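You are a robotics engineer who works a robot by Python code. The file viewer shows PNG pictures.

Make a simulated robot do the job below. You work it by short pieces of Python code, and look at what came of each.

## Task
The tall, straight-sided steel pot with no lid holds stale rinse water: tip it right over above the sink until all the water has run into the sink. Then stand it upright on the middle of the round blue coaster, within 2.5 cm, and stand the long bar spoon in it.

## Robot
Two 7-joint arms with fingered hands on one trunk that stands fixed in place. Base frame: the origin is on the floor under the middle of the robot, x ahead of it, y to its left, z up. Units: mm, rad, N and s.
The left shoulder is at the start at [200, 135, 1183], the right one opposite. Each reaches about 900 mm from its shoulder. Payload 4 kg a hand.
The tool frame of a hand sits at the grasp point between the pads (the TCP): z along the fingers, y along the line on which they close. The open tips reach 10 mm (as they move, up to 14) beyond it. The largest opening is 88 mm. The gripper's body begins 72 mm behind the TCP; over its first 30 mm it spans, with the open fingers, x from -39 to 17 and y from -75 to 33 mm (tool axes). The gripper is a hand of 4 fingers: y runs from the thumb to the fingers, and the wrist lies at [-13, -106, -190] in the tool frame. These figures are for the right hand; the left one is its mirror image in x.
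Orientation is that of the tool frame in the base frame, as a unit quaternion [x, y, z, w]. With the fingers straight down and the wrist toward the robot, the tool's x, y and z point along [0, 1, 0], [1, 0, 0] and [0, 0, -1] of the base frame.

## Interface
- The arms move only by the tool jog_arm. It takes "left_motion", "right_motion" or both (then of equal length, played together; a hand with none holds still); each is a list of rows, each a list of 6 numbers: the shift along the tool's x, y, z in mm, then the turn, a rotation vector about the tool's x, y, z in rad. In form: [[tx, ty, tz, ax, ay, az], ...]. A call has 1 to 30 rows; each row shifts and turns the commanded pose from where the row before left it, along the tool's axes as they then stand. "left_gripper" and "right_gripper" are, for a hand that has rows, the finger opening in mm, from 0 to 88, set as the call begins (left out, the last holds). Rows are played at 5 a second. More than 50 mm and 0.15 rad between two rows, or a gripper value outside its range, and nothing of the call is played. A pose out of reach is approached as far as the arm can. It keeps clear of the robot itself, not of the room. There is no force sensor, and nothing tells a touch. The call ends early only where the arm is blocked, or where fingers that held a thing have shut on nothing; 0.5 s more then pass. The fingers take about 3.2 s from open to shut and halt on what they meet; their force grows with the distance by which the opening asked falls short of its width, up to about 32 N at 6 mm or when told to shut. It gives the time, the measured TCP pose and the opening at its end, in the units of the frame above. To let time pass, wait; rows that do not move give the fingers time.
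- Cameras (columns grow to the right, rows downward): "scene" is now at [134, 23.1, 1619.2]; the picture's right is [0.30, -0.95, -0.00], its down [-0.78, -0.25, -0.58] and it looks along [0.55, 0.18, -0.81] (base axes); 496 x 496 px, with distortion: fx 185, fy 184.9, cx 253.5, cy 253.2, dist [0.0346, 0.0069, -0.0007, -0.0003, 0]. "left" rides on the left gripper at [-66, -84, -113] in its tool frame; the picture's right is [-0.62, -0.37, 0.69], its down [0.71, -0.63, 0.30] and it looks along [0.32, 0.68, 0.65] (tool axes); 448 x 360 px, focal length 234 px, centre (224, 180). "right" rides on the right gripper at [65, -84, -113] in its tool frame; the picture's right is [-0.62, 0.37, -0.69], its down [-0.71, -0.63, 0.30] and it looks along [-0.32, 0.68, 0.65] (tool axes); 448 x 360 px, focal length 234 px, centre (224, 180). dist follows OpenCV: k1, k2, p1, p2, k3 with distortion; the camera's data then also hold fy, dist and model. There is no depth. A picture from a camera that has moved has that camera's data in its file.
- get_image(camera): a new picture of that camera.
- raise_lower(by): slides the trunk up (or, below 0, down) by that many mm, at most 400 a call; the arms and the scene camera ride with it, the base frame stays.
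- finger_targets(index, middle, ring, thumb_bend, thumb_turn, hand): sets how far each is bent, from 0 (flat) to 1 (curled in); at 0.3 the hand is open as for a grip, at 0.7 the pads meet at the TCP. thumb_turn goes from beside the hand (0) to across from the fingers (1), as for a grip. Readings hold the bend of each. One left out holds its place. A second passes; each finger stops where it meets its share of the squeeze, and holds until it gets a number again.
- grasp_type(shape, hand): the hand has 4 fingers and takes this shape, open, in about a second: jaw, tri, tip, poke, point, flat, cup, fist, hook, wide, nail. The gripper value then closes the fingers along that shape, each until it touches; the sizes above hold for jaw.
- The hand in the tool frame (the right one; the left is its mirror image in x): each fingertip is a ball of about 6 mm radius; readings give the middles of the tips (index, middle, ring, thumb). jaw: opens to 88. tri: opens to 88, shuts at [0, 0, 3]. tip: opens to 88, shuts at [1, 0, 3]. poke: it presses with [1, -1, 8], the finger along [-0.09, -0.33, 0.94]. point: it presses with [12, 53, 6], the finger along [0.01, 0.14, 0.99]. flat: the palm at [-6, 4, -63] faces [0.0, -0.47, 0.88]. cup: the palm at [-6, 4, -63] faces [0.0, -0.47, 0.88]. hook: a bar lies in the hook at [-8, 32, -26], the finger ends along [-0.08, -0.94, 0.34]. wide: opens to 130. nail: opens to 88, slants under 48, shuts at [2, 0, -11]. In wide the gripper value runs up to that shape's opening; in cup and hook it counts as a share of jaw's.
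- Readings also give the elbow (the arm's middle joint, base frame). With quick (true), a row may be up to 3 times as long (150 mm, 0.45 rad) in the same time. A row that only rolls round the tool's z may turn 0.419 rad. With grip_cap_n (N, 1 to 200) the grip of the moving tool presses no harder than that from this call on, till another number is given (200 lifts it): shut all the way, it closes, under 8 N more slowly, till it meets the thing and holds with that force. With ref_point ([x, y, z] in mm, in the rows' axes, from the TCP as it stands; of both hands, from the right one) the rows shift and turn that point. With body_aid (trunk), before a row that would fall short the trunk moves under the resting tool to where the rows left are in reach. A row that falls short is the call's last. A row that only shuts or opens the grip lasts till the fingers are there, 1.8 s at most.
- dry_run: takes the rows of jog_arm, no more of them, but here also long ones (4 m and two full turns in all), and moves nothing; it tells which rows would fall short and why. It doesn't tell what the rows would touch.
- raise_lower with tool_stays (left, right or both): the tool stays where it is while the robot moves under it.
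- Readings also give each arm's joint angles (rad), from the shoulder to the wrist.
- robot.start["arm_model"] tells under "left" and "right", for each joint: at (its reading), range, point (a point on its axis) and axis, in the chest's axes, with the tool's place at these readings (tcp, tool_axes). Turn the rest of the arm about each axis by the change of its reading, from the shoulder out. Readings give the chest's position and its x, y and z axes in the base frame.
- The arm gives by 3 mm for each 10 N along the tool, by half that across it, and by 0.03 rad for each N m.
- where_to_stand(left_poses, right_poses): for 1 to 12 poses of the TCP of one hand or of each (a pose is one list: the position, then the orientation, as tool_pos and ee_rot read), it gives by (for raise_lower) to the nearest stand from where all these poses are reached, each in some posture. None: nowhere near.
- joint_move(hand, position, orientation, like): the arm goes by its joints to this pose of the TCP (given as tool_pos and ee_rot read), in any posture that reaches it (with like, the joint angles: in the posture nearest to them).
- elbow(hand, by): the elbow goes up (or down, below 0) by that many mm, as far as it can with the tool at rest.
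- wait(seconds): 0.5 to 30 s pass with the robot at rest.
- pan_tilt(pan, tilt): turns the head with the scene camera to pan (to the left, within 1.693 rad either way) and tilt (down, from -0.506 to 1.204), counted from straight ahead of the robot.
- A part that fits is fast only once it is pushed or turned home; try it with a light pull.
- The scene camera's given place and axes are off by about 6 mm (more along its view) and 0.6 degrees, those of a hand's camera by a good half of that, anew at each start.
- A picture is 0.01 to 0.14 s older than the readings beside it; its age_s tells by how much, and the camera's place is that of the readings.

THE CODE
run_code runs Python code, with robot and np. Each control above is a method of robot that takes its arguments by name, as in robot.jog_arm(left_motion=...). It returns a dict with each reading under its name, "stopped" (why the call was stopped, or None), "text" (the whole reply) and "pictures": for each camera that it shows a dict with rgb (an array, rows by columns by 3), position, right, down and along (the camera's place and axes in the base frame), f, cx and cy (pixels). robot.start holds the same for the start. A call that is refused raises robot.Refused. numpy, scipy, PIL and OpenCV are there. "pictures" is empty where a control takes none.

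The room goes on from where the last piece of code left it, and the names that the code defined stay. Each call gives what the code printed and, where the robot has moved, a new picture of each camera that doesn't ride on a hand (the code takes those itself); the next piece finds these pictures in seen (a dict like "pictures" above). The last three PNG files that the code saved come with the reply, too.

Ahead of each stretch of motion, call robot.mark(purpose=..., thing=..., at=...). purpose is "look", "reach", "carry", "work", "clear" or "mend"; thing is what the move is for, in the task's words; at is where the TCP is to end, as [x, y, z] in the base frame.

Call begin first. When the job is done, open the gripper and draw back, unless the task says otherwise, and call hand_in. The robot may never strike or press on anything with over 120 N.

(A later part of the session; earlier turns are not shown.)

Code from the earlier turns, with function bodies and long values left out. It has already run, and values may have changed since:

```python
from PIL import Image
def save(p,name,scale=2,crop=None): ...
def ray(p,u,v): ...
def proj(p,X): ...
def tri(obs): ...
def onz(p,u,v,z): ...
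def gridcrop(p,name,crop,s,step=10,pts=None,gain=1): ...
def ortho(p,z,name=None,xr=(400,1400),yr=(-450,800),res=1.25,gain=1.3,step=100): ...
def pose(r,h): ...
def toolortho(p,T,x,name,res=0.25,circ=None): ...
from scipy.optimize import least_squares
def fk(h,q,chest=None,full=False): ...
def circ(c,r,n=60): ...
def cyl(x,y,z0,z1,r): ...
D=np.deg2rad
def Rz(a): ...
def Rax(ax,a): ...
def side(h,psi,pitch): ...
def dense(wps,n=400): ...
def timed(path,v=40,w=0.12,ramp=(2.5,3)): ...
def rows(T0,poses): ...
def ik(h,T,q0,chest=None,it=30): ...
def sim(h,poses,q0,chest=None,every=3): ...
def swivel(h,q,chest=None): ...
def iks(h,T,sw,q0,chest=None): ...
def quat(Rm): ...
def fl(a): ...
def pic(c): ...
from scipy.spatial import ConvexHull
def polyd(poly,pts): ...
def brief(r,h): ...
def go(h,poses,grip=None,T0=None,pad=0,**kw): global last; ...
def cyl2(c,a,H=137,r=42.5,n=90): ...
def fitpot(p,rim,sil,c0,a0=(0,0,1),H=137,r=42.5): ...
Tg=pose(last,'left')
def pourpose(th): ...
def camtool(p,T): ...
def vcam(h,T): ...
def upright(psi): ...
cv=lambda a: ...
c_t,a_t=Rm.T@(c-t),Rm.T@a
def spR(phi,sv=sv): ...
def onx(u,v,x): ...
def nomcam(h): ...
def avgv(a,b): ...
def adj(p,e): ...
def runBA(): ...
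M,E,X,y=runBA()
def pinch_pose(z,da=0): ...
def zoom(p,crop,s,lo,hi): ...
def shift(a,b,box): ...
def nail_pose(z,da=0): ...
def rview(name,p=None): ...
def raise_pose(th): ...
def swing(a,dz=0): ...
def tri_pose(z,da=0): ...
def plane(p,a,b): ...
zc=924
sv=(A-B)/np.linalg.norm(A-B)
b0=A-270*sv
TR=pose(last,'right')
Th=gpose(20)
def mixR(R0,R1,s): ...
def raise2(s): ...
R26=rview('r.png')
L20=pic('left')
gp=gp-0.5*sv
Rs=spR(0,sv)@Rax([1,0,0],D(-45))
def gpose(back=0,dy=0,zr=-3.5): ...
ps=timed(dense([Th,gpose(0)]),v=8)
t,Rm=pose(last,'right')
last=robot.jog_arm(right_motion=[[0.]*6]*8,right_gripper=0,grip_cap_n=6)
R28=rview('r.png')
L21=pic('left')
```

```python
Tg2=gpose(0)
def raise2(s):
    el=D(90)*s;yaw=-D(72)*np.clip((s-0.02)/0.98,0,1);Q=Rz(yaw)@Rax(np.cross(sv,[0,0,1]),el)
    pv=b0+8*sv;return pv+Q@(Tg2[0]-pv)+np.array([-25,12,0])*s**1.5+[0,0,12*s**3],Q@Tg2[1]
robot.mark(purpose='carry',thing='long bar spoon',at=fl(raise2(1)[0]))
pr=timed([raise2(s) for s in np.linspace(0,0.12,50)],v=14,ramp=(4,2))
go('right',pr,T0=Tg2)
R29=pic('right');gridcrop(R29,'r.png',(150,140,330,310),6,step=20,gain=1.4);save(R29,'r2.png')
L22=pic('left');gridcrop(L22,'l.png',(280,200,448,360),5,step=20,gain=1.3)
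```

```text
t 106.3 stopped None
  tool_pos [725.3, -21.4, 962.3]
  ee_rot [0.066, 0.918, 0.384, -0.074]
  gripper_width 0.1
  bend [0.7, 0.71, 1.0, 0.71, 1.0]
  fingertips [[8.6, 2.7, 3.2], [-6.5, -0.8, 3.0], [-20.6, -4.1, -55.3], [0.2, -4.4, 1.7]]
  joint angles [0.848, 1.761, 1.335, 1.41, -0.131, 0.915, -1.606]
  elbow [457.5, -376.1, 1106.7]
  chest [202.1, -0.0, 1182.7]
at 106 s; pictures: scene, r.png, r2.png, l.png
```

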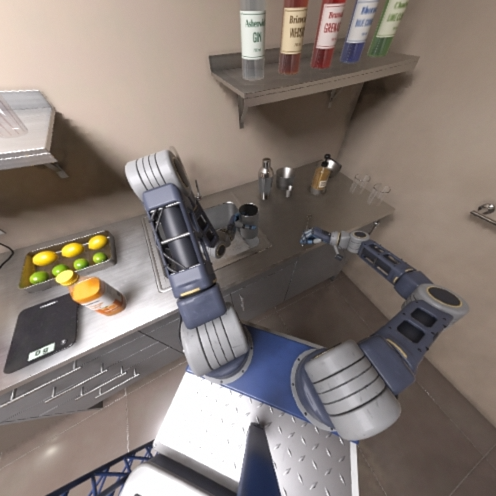

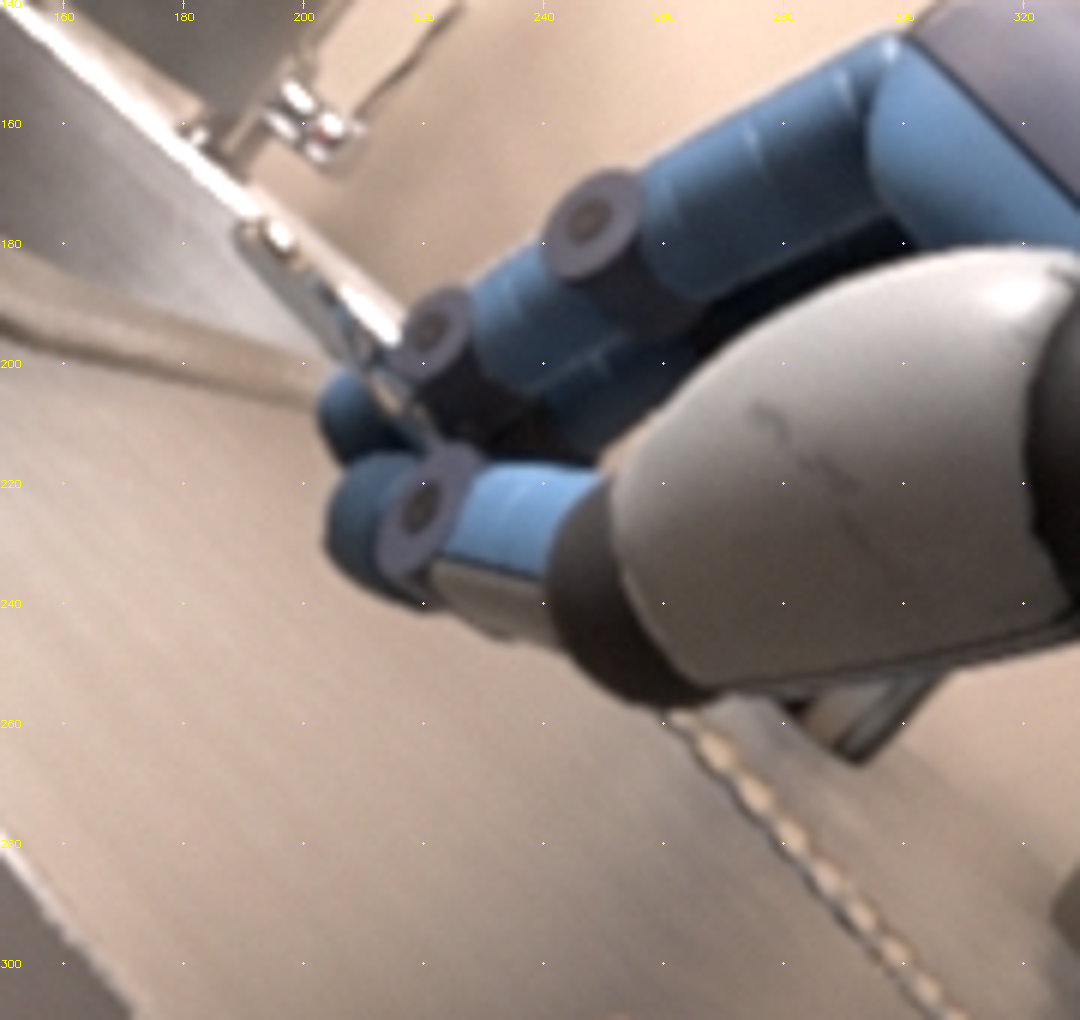

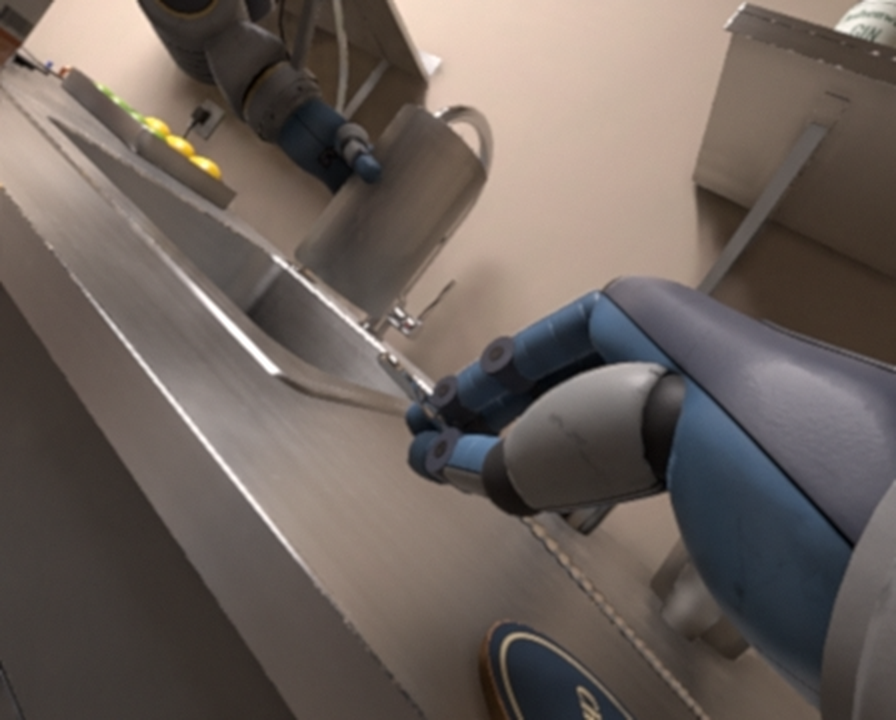

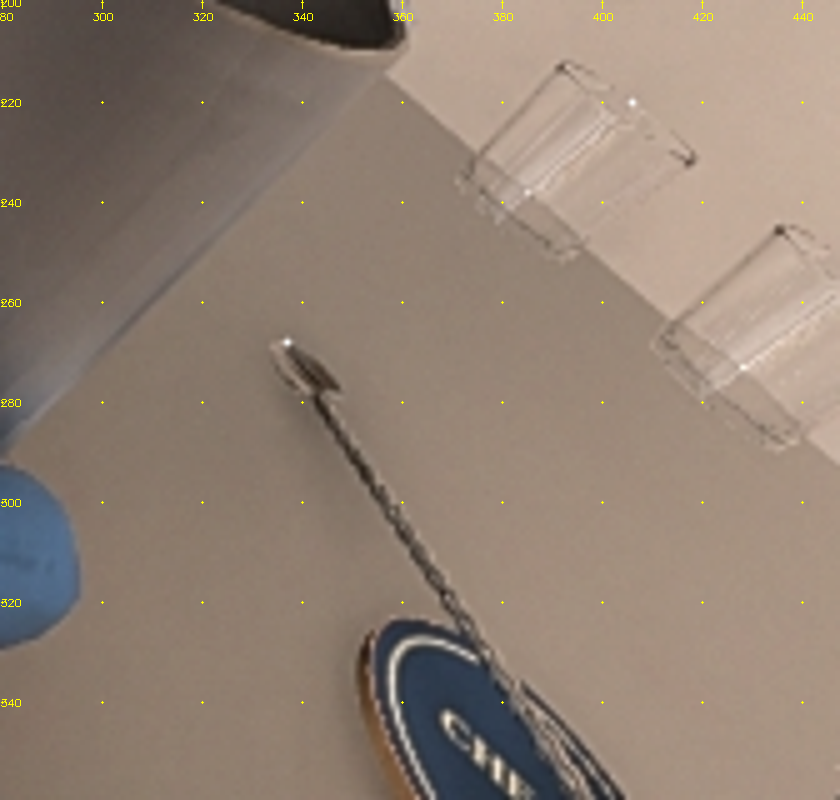

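```python
pr=timed([raise2(s) for s in np.linspace(0.12,1,200)],v=22,w=0.1,ramp=(3,5))
dr=robot.dry_run(right_motion=rows(raise2(.12),pr));print(len(pr),dr['text'])
if 'every row' in dr['text']: go('right',pr,T0=raise2(.12))
R30=pic('right');save(R30,'r2.png')
L23=pic('left');gridcrop(L23,'l.png',(250,60,448,360),4,step=20,gain=1.3)
S23=pic('scene');gridcrop(S23,'s.png',(260,140,400,260),7,gain=1.5)
```

```text
23 every row is in reach
right fingertips at the last pose, as now bent (base frame): [[950.0, -24.0, 1186.0], [947.0, -23.0, 1171.0], [920.0, -74.0, 1157.0], [942.0, -21.0, 1179.0]]
t 111.4 stopped None
  tool_pos [945.9, -27.7, 1178.3]
  ee_rot [0.593, 0.387, 0.593, -0.382]
  gripper_width 0.1
  bend [0.71, 0.72, 1.0, 0.71, 1.0]
  fingertips [[7.2, 2.3, 2.4], [-8.5, 0.5, 2.7], [-20.6, -4.1, -55.3], [0.1, -4.4, 1.9]]
  joint angles [0.674, 1.735, 1.745, 1.382, 0.466, -0.222, -0.679]
  elbow [501.9, -327.3, 1129.4]
  chest [202.2, 0.1, 1182.7]
at 111 s; pictures: scene, r2.png, l.png, s.png
```

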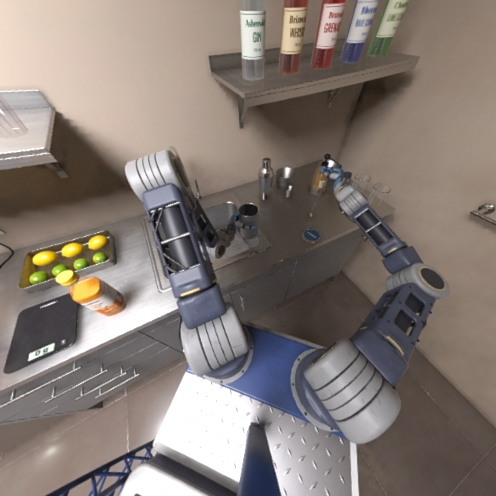

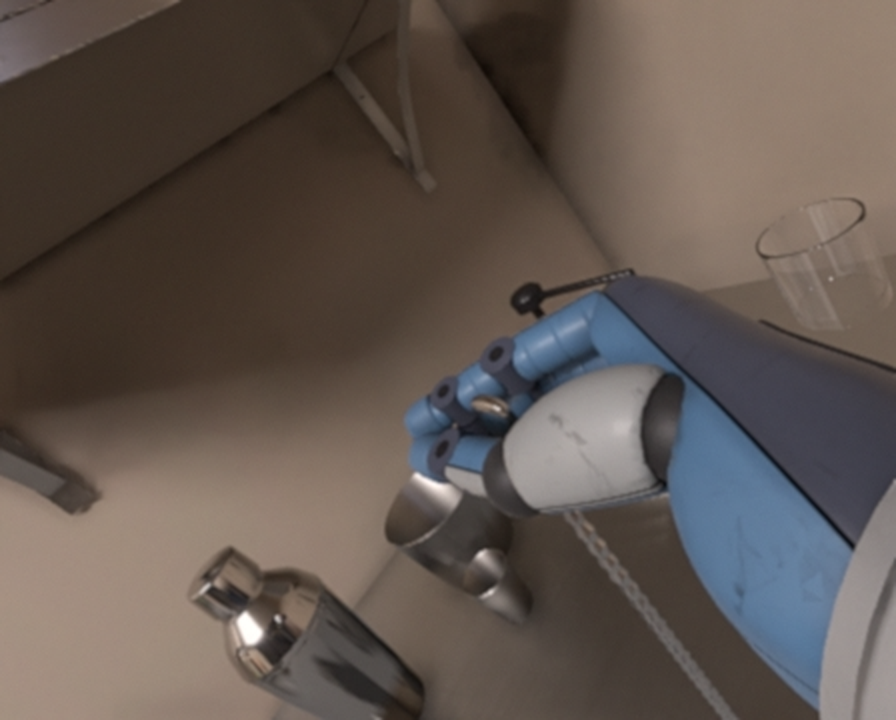

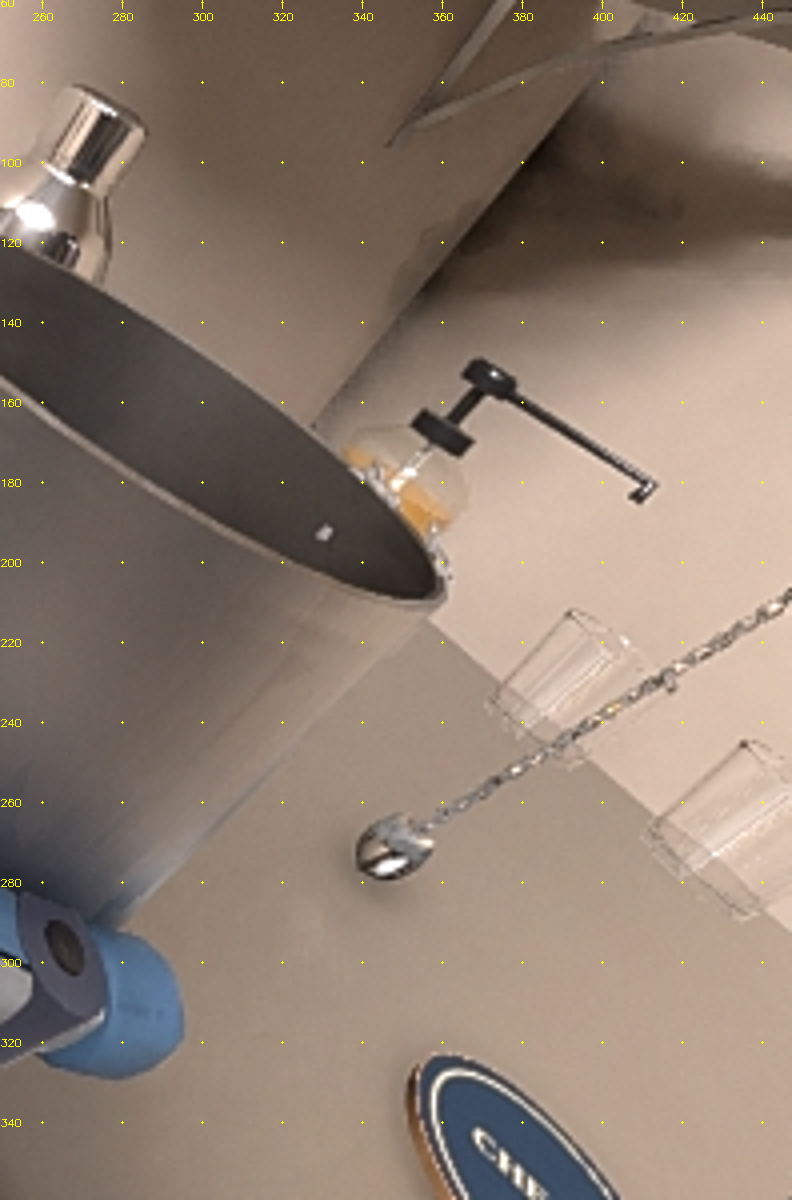

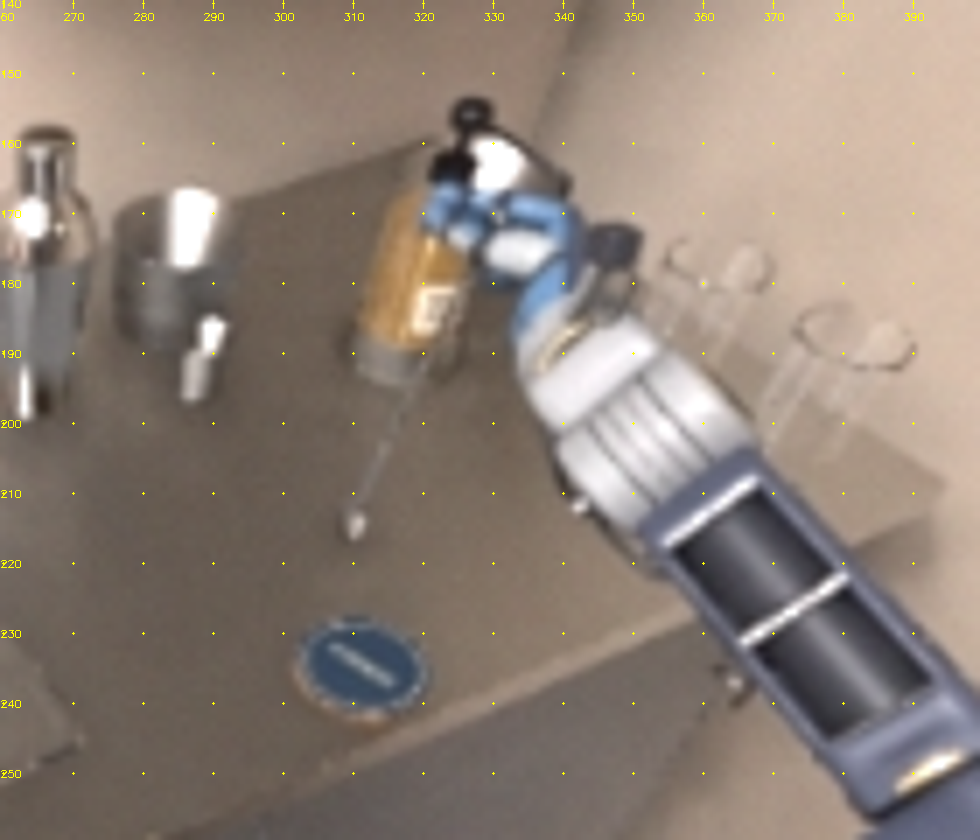

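```python
t,Rm=pose(last,'right');pa=adj(R30,M['right']);la=adj(L23,M['left']);sa=adj(S23,M['scene'])
o,n=plane(la,(358,265),(447,208.5))
def onplane(p,uv,o,n):
    o2,d=ray(p,*uv);return o2+d*((o-o2)@n)/(d@n)
for uv in [(243,200),(286,257),(364,359)]:
    X_=onplane(pa,uv,o,n);print(X_.round(1),(Rm.T@(X_-t)).round(1))
o,n=plane(pa,(286,257),(364,359))
for uv in [(339.5,276.5),(357,265.5),(447,208.5)]:
    X_=onplane(la,uv,o,n);print(X_.round(1),(Rm.T@(X_-t)).round(1))
print(tri([(la,348,271.5),(sa,310,214.3)]))
gridcrop(R30,'r.png',(195,160,305,270),9,step=10,gain=1.6)
gridcrop(la,'l.png',(325,250,425,360),9,step=10,gain=1.2,pts=circ((820,-56,916),40.5,120))
gridcrop(sa,'s.png',(290,205,330,250),20,step=10,gain=1.5,pts=circ((820,-56,916),40.5,60))
```

```text
[ 927.6  -55.1 1193.3] [ 14.9  -5.4 -32.5]
[ 932.5  -50.3 1141.9] [-36.5  -3.2 -26. ]
[948.9 -35.6 975.8] [-202.5    4.7   -5.2]
[955.7 -29.6 910.6] [-267.8    8.2    3.3]
[951.6 -33.2 950.4] [-227.9    6.1   -1.9]
[ 935.8  -47.4 1108.7] [-69.7  -1.6 -21.8]
(array([955.4, -34.9, 926.8]), [2.0, 2.0])
at 111 s; pictures: r.png, l.png, s.png
```

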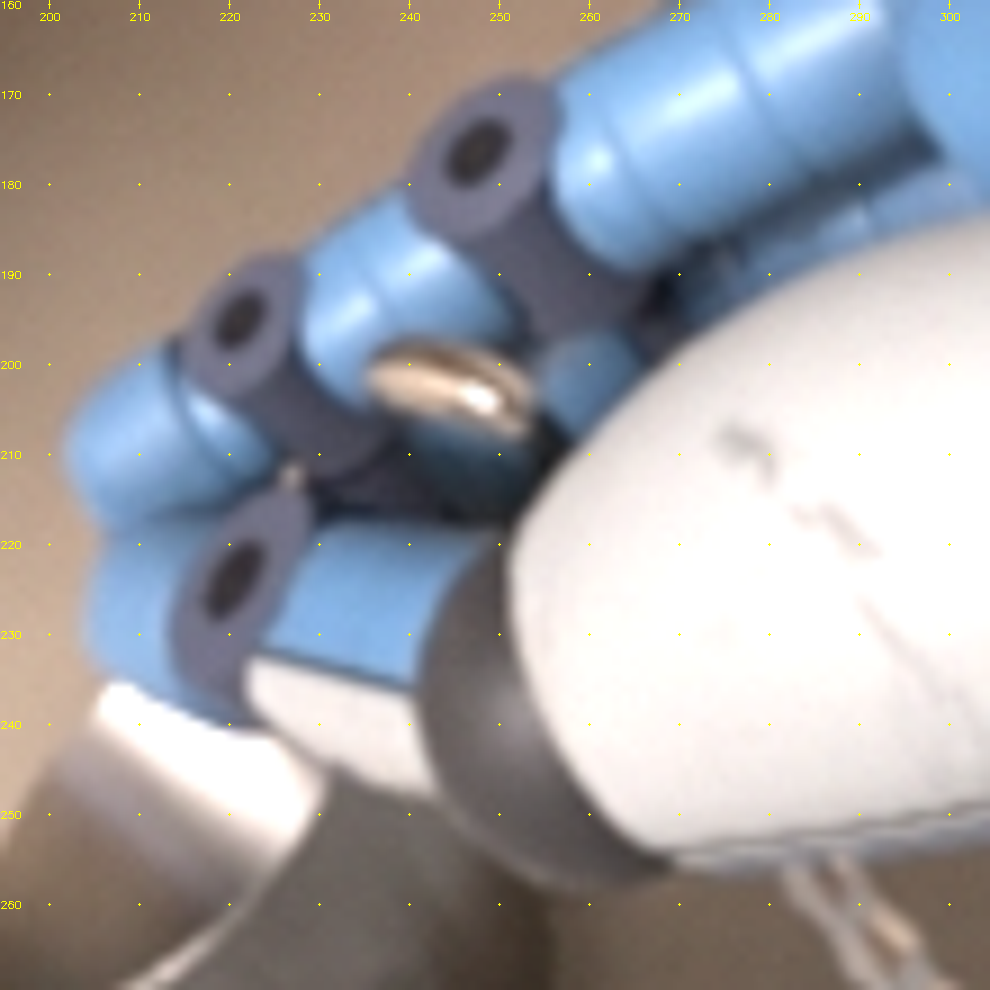

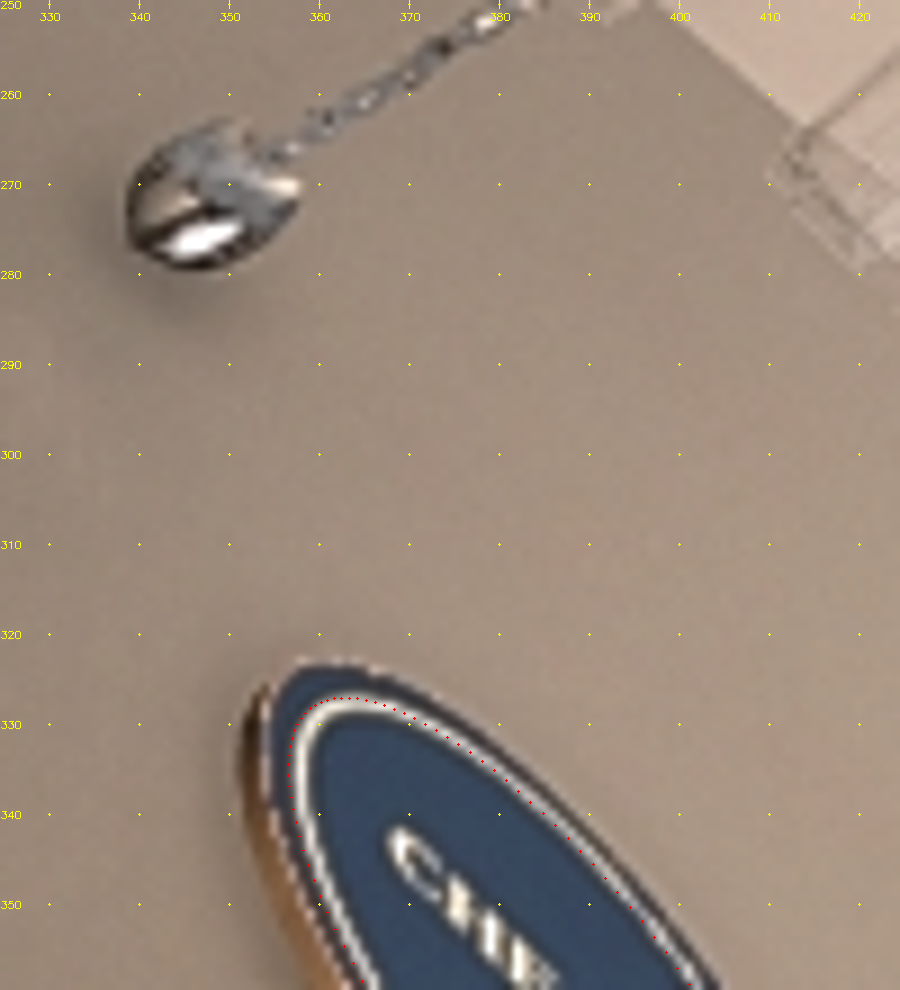

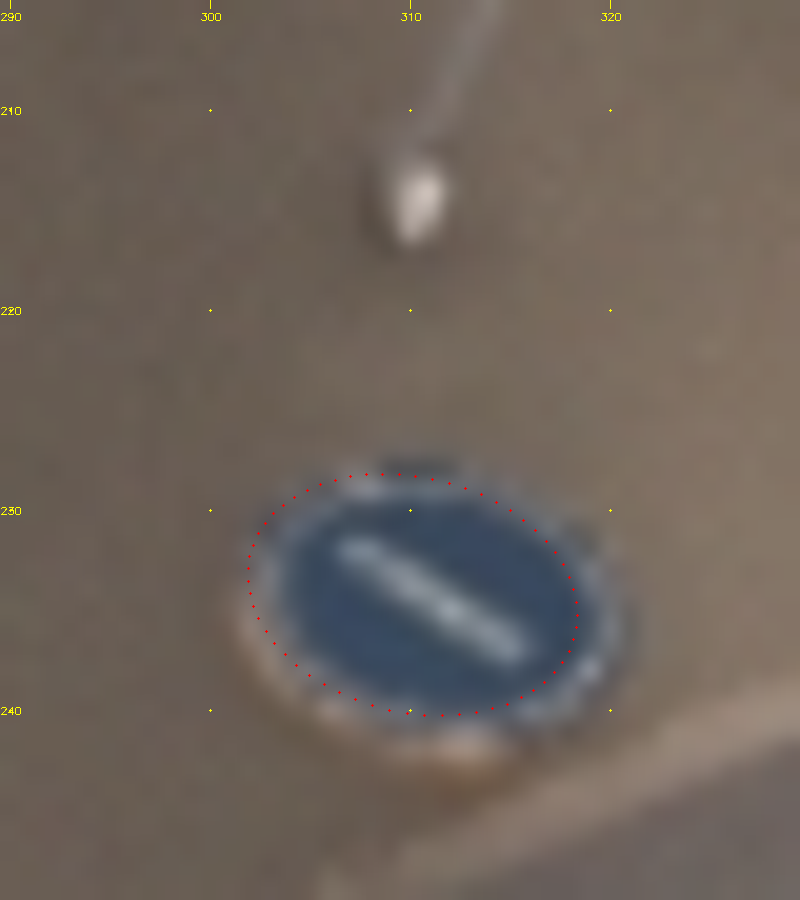

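```python
cv=lambda a:np.array(a)/4-.5+[110,90]
rim=cv([(412,105),(425,84),(470,82),(550,109),(650,160),(750,229),(850,305),(930,375),(1000,470),(960,485),(880,462),(780,416),(650,340),(520,246),(445,170)])
sil=cv([(360,200),(300,325),(240,447),(68,760),(41,870),(60,975),(105,1040),(155,1078),(900,582),(800,682),(700,786),(520,965),(415,1075)])
VL=adj(nomcam('left'),M['left'])
def fitpot_t(p,rim,sil,c0,a0,H,r):
    e=np.array([0,1.,0]);g=np.cross(a0,e)
    def f(x):
        top,bot=cyl2(x[:3],a0+x[3]*e+x[4]*g,H,r);top=proj(p,top);al=np.vstack([top,proj(p,bot)])
        return np.r_[polyd(top,rim),polyd(al[ConvexHull(al).vertices],sil)]
    s=least_squares(f,np.r_[c0,0,0],x_scale=[1,1,1,.01,.01]);a=a0+s.x[3]*e+s.x[4]*g
    print('rms',np.sqrt((s.fun**2).mean()).round(2));return s.x[:3],a/np.linalg.norm(a)
c_t,a_t=fitpot_t(VL,rim,sil,c_t,a_t,138,42.2);print(c_t,a_t)
TL=pose(last,'left');top,bot=cyl2(TL[0]+TL[1]@c_t,TL[1]@a_t,138,42.2)
gridcrop(adj(R26,M['right']),'r.png',(170,50,300,170),8,gain=1.2,pts=np.vstack([top,bot]))
gridcrop(la,'l.png',(110,90,380,360),3,step=20,gain=1.2,pts=np.vstack([top,bot]))
ringl=np.array([(305,720),(298,770),(322,835),(370,895),(345,703),(420,722),(500,760),(600,825),(690,893)])/9-.5+[325,250]
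def f(x): return np.r_[polyd(proj(la,circ((x[0],x[1],916),40.3,120)),ringl),3*(proj(sa,[x[0],x[1],916])[0]-[311.2,234.5])]
s=least_squares(f,[818,-58]);print(s.x,s.fun.round(1));co=np.r_[s.x,916]
print('bottom at pick',(Tg[0]+Tg[1]@(c_t-69*a_t)))
```

```text
rms 0.91
[12.02462658 -2.1567161  -3.23481318] [-0.98426066  0.02503787 -0.17494018]
[824.31210755 -61.86851585] [ 1.7  1.8  0.6 -2.  -0.6 -1.6 -0.5  1.5  3.9  0.5 -2.3]
bottom at pick [925.84839623 152.22835511 912.90878454]
at 111 s; pictures: r.png, l.png
```

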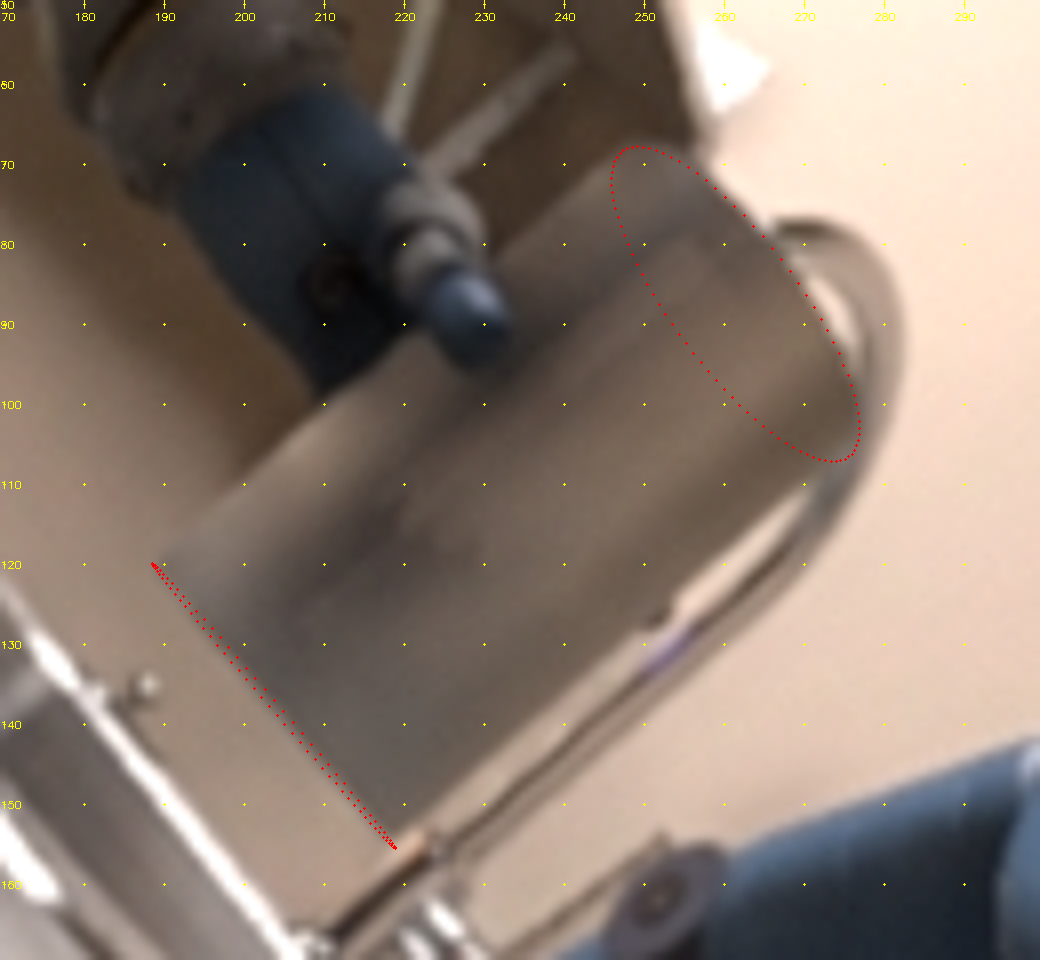

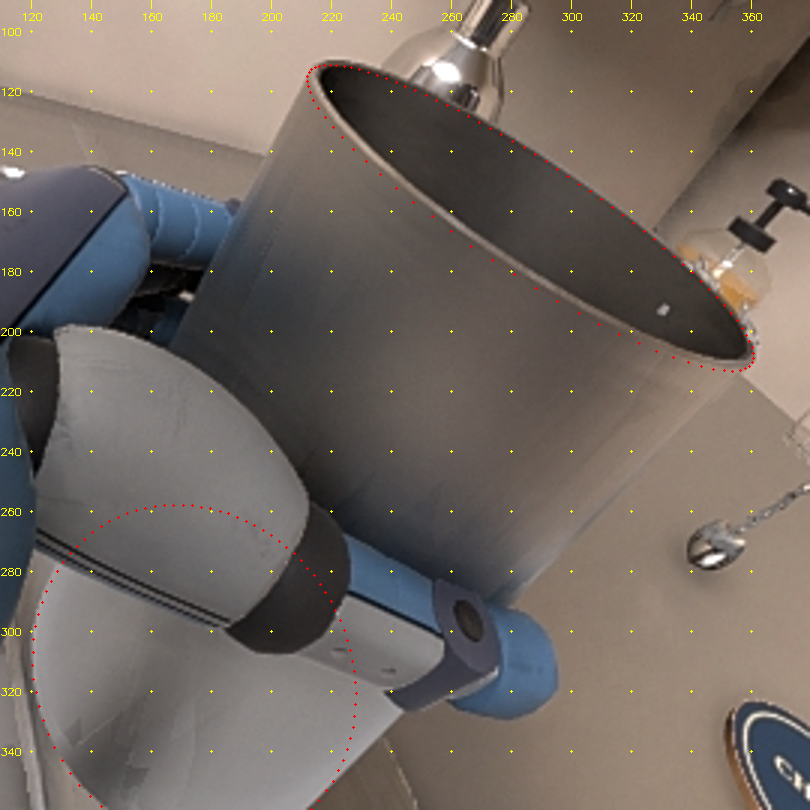

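```python
co=np.array([819,-59,916.]);Rc=upright(-52)
def potpose(dz): return (co+[0,0,69+dz]-Rc@c_t,Rc)
ps=timed(dense([TL,(potpose(24)[0]+[-8,20,0],Rc),potpose(10)]),v=34,ramp=(3,5))+[potpose(z) for z in (6,3,1,-0.7)]
dr=robot.dry_run(left_motion=rows(TL,ps));print(len(ps),dr['text'],potpose(0)[0])
if 'every row' in dr['text']:
    robot.mark(purpose='carry',thing='tall straight-sided steel pot, onto the round blue coaster',at=fl(potpose(0)[0]))
    go('left',ps)
TL=pose(last,'left');top,bot=cyl2(TL[0]+TL[1]@c_t,TL[1]@a_t,138,42.2);print(bot.mean(0),TL[1]@a_t)
L24=pic('left');gridcrop(adj(L24,M['left']),'l.png',(80,0,448,360),3,step=20,gain=1.2,pts=np.vstack([top,bot]))
S24=pic('scene');gridcrop(adj(S24,M['scene']),'s.png',(260,140,400,270),7,gain=1.5,pts=circ(co,47))
R31=pic('right');save(R31,'r.png')
```

```text
18 every row is in reach
left fingertips at the last pose, as now bent (base frame): [[863.0, -38.0, 1002.0], [858.0, -39.0, 988.0], [856.0, -33.0, 974.0], [786.0, -94.0, 996.0]] [823.73286048 -62.01434773 996.32346345]
t 115.4 stopped None
  tool_pos [826.0, -61.9, 997.4]
  ee_rot [0.342, 0.685, -0.272, 0.583]
  gripper_width 75.5
  bend [0.35, 0.39, 0.38, 0.37, 0.97]
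  fingertips [[-5.0, 44.0, 3.8], [8.8, 39.5, 4.9], [22.0, 41.2, 0.5], [-0.5, -51.0, 1.2]]
  joint angles [0.129, 1.169, 0.494, 1.852, -0.106, -1.222, 1.011]
  elbow [545.1, 160.5, 1292.5]
  chest [202.4, -0.3, 1182.5]
[821.45873441 -59.01583454 917.06069386] [-0.00251018  0.00142317  0.99999584]
at 115 s; pictures: scene, l.png, s.png, r.png
```

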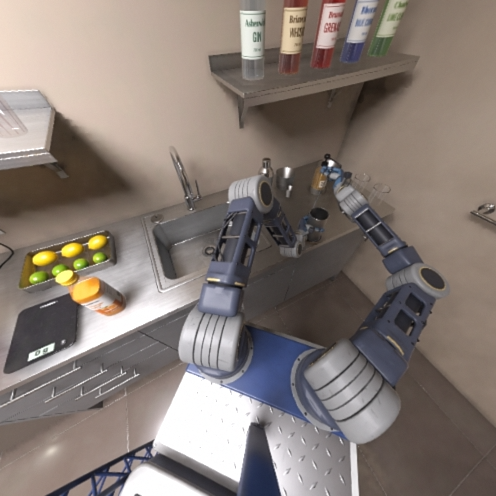

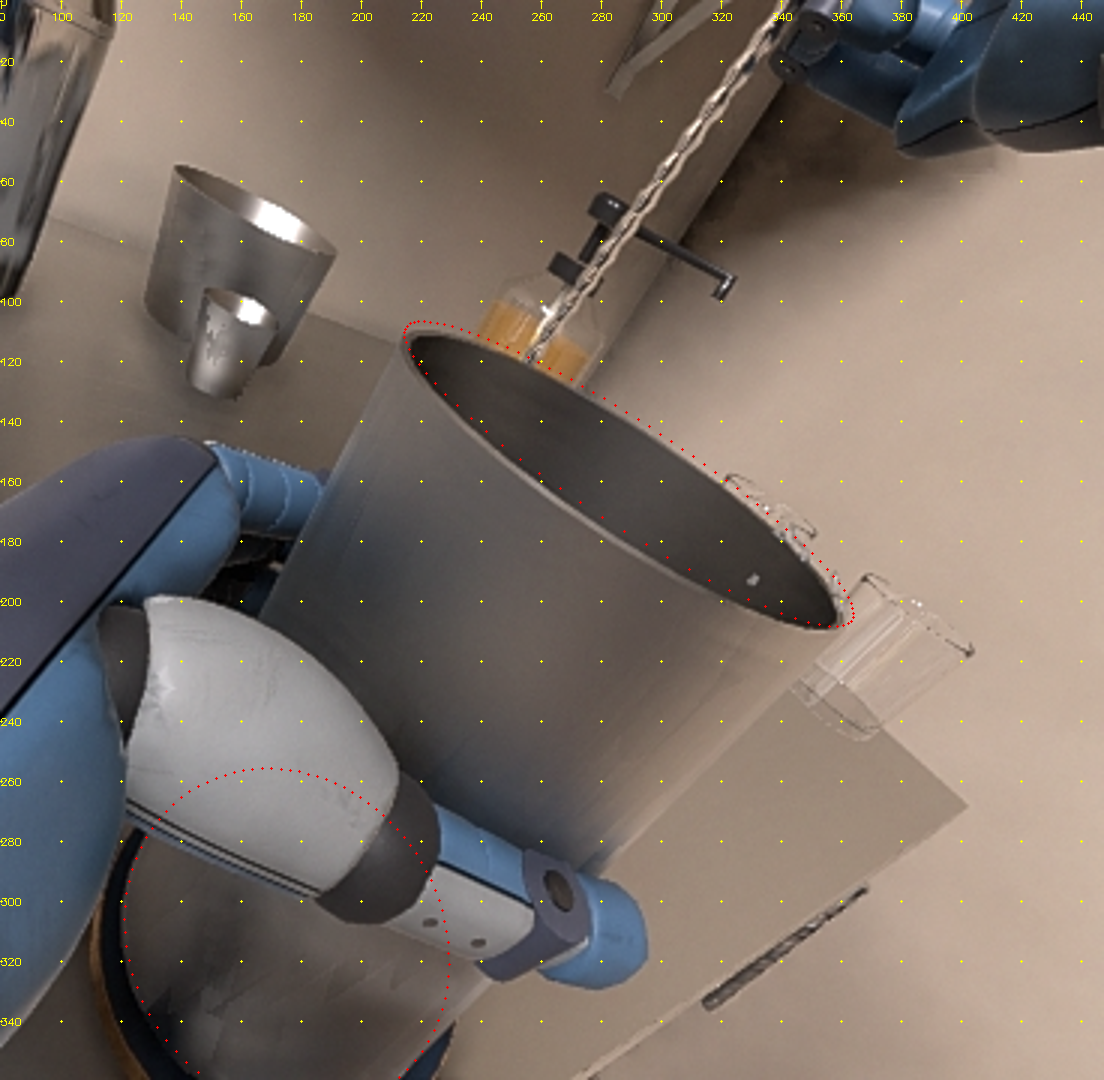

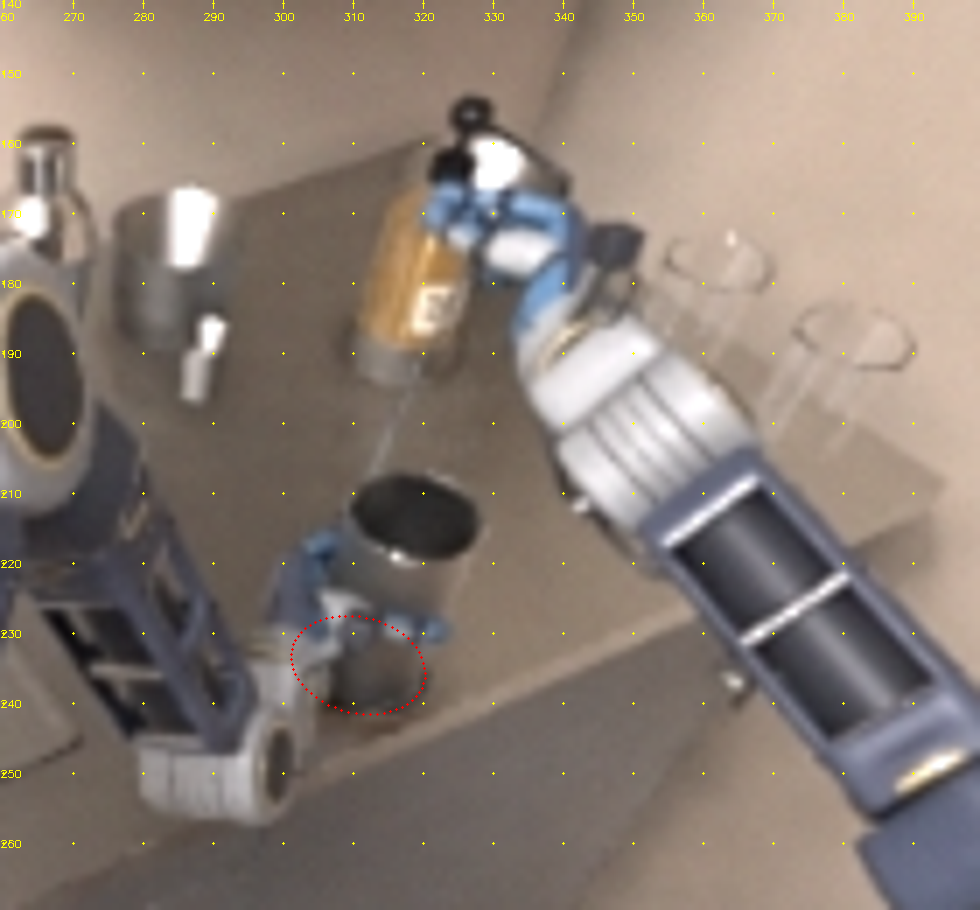

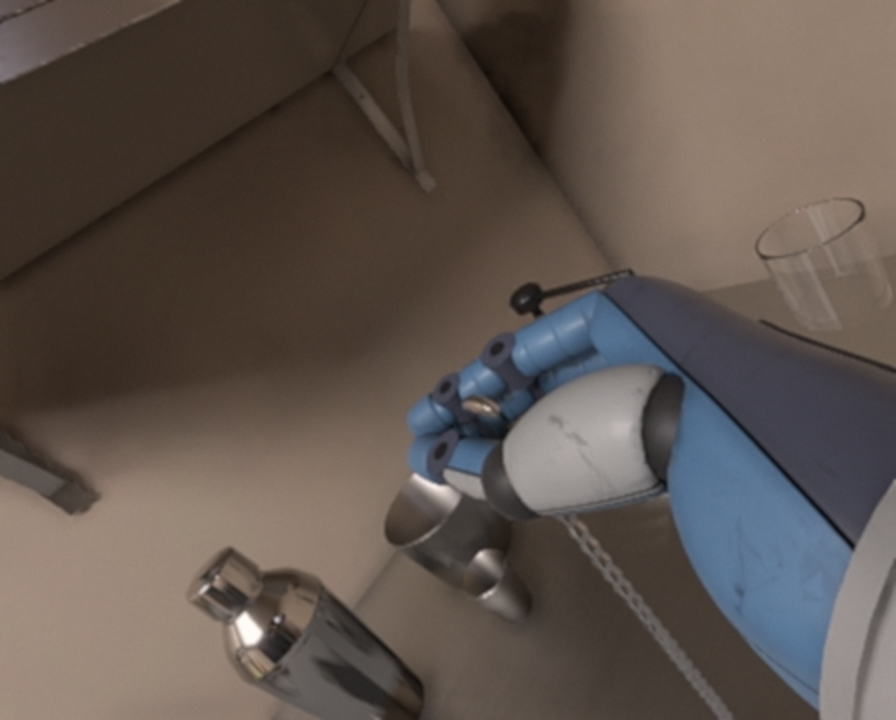

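```python
T0=potpose(-0.7)
Tb=(T0[0]-85*np.r_[Rc[:2,2],0]+[0,0,22],Rc)
robot.mark(purpose='clear',thing='tall straight-sided steel pot',at=fl(Tb[0]))
last=robot.jog_arm(left_motion=[[0.]*6],left_gripper=112);brief(last,'left')
go('left',timed(dense([T0,Tb]),v=24),T0=T0);brief(last,'right')
L25=pic('left');gridcrop(adj(L25,M['left']),'l.png',(0,0,448,360),3,step=20,gain=1.2,pts=cyl(820,-59,916,1054,42.2))
R32=pic('right');gridcrop(R32,'r.png',(195,160,305,270),9,step=10,gain=1.6)
S25=pic('scene');gridcrop(adj(S25,M['scene']),'s.png',(260,140,400,270),7,gain=1.5,pts=circ(co,47))
```

```text
t 117.2 stopped None
  tool_pos [825.8, -61.4, 997.2]
  ee_rot [0.342, 0.685, -0.272, 0.583]
  gripper_width 113.3
  bend [0.21, 0.22, 0.2, 0.0, 1.0]
  fingertips [[-5.3, 62.0, -5.5], [8.5, 61.8, -4.2], [22.9, 61.8, -7.2], [-0.5, -62.5, -6.2]]
  joint angles [0.131, 1.169, 0.492, 1.852, -0.108, -1.222, 1.012]
  elbow [544.3, 163.8, 1292.6]
  chest [202.2, -0.2, 1182.5]
t 119.0 stopped None
  tool_pos [774.8, 2.8, 1018.8]
  ee_rot [0.342, 0.685, -0.272, 0.583]
  gripper_width 113.2
  bend [0.21, 0.22, 0.2, 0.0, 1.0]
  fingertips [[-5.3, 62.0, -5.5], [8.5, 61.8, -4.2], [22.9, 61.8, -7.2], [-0.5, -62.5, -6.2]]
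  joint angles [0.272, 1.059, 0.461, 2.107, -0.216, -1.328, 1.058]
  elbow [523.2, 206.4, 1331.3]
  chest [202.2, -0.2, 1182.5]
t 119.0 stopped None
  tool_pos [945.5, -27.9, 1178.7]
  ee_rot [0.593, 0.387, 0.593, -0.385]
  gripper_width 0.1
  bend [0.71, 0.71, 0.99, 0.71, 1.0]
  fingertips [[7.2, 3.3, 3.6], [-8.0, 1.4, 3.0], [-20.8, -5.6, -51.3], [-0.5, -5.8, 2.4]]
  joint angles [0.674, 1.733, 1.745, 1.384, 0.466, -0.222, -0.677]
  elbow [502.5, -324.7, 1132.8]
  chest [202.2, -0.2, 1182.5]
at 119 s; pictures: scene, l.png, r.png, s.png
```

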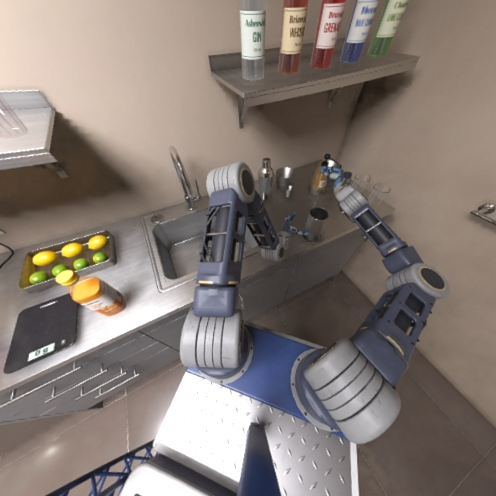

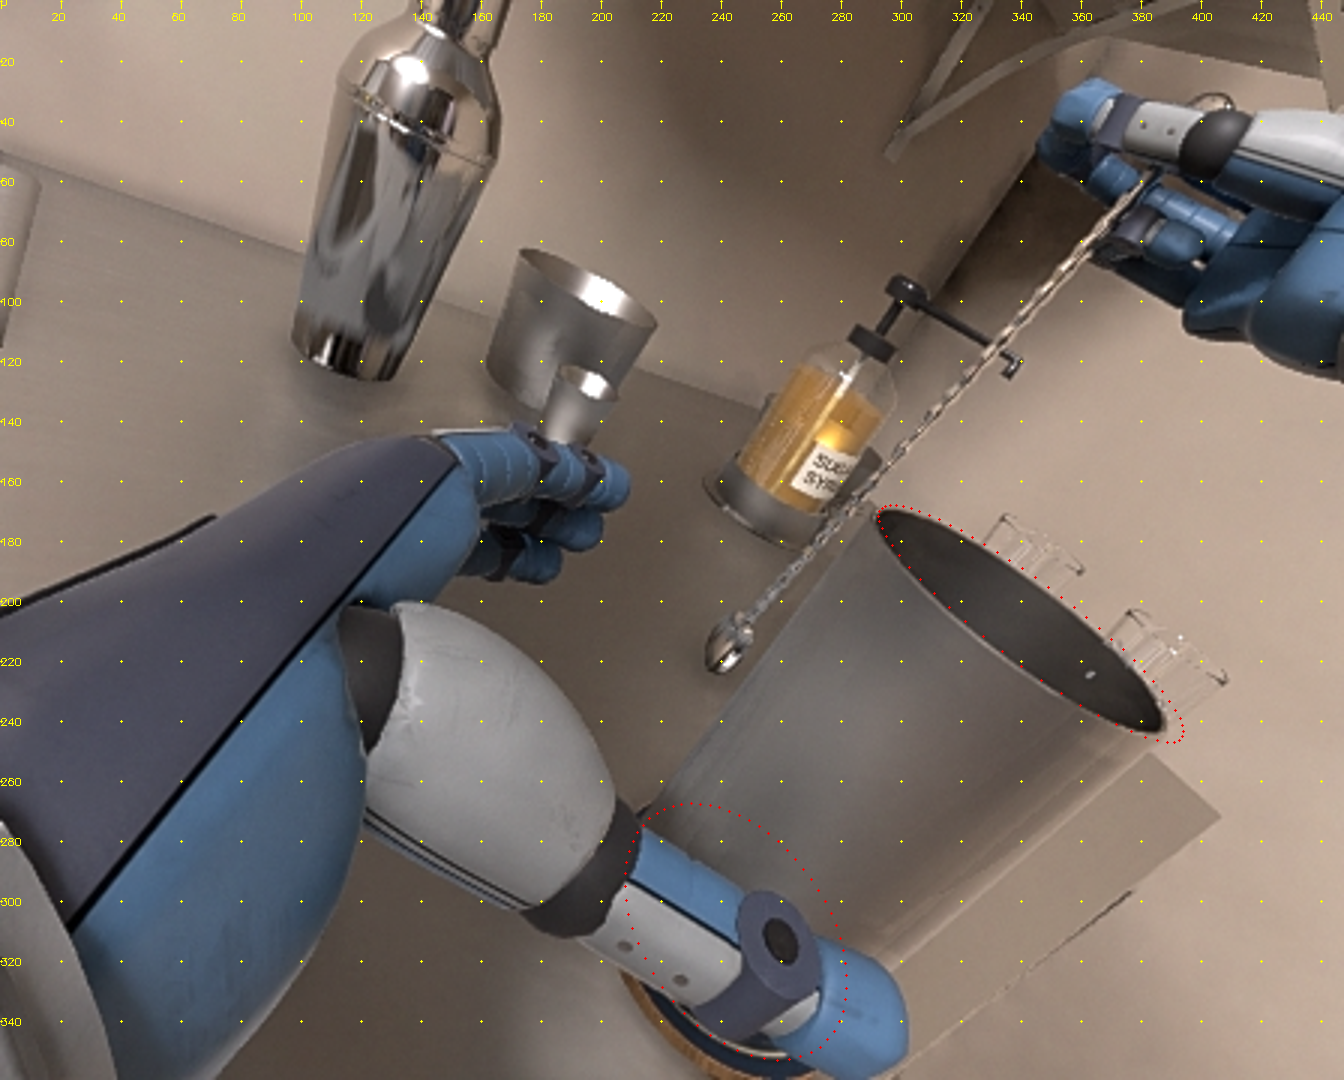

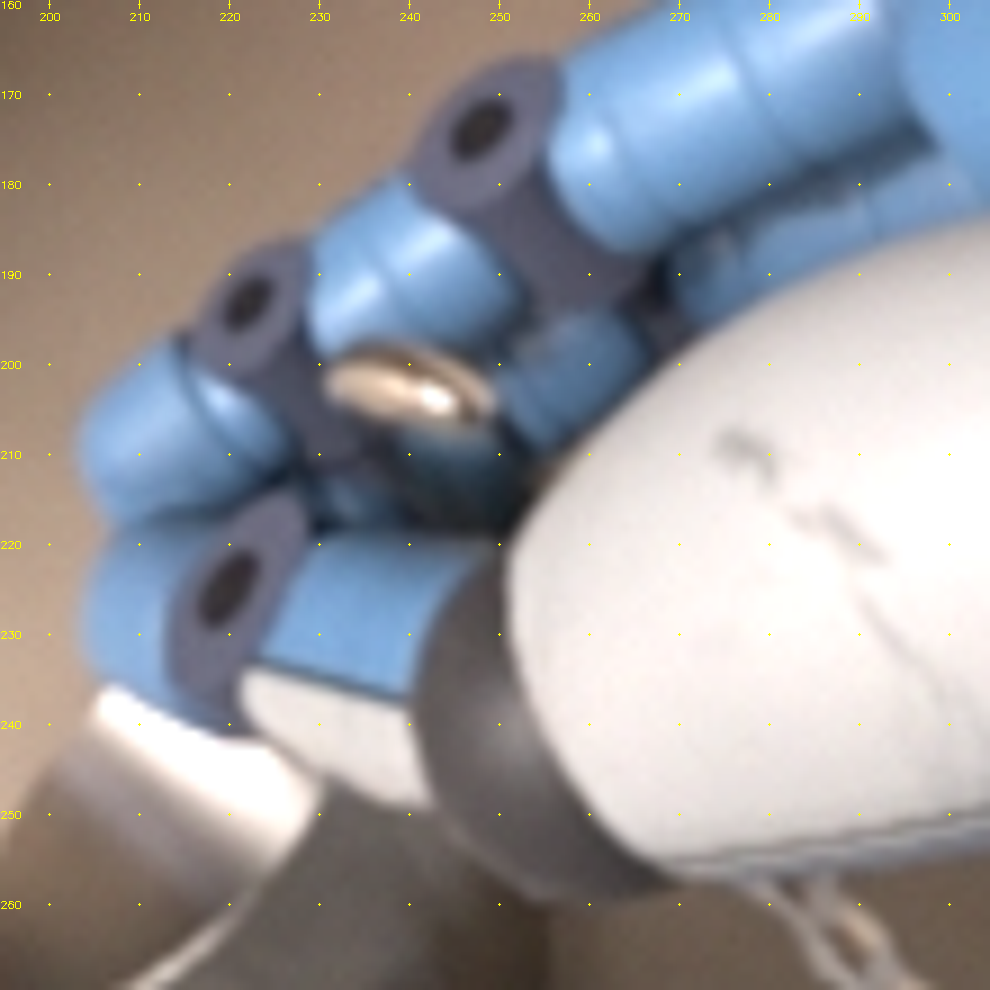

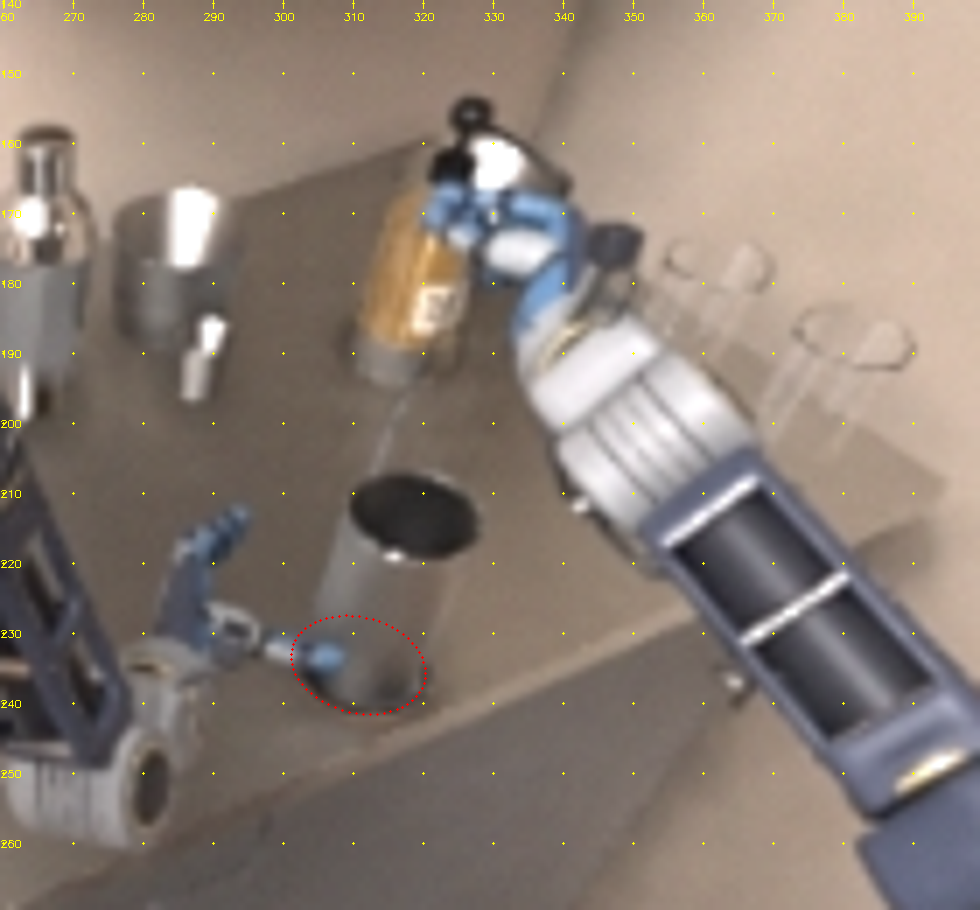

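```python
pa=adj(R32,M['right']);la=adj(L25,M['left'])
def line3(p1,a1,b1,p2,a2,b2):
    o,n=plane(p1,a1,b1);A=onplane(p2,a2,o,n);B=onplane(p2,b2,o,n);return A,B
A,B=line3(pa,(283,257),(362,359),la,(249,205),(381,63));u=(B-A)/np.linalg.norm(B-A);print(A,B,u)
TR=pose(last,'right');T1=(TR[0]-42*u,TR[1])
robot.mark(purpose='mend',thing='long bar spoon, baring its knob for the left hand',at=fl(T1[0]))
go('right',timed(dense([TR,T1]),v=9))
R33=pic('right');gridcrop(R33,'r.png',(150,100,290,270),6,step=10,gain=1.6);save(R33,'r2.png')
L26=pic('left');gridcrop(L26,'l.png',(220,0,448,235),5,step=20,gain=1.3)
```

```text
[952.57081172 -30.80732679 946.85838609] [ 928.39295138  -50.77610498 1165.72908862] [-0.10934981 -0.09031329  0.98989198]
t 120.9 stopped None
  tool_pos [950.1, -22.9, 1135.0]
  ee_rot [0.593, 0.388, 0.592, -0.384]
  gripper_width 0.1
  bend [0.71, 0.71, 0.99, 0.71, 1.0]
  fingertips [[7.2, 3.3, 3.6], [-8.0, 1.4, 3.0], [-20.8, -5.6, -51.3], [-0.5, -5.8, 2.4]]
  joint angles [0.649, 1.829, 1.761, 1.347, 0.384, -0.188, -0.695]
  elbow [500.9, -317.2, 1098.9]
  chest [202.2, -0.1, 1182.5]
at 121 s; pictures: scene, r.png, r2.png, l.png
```

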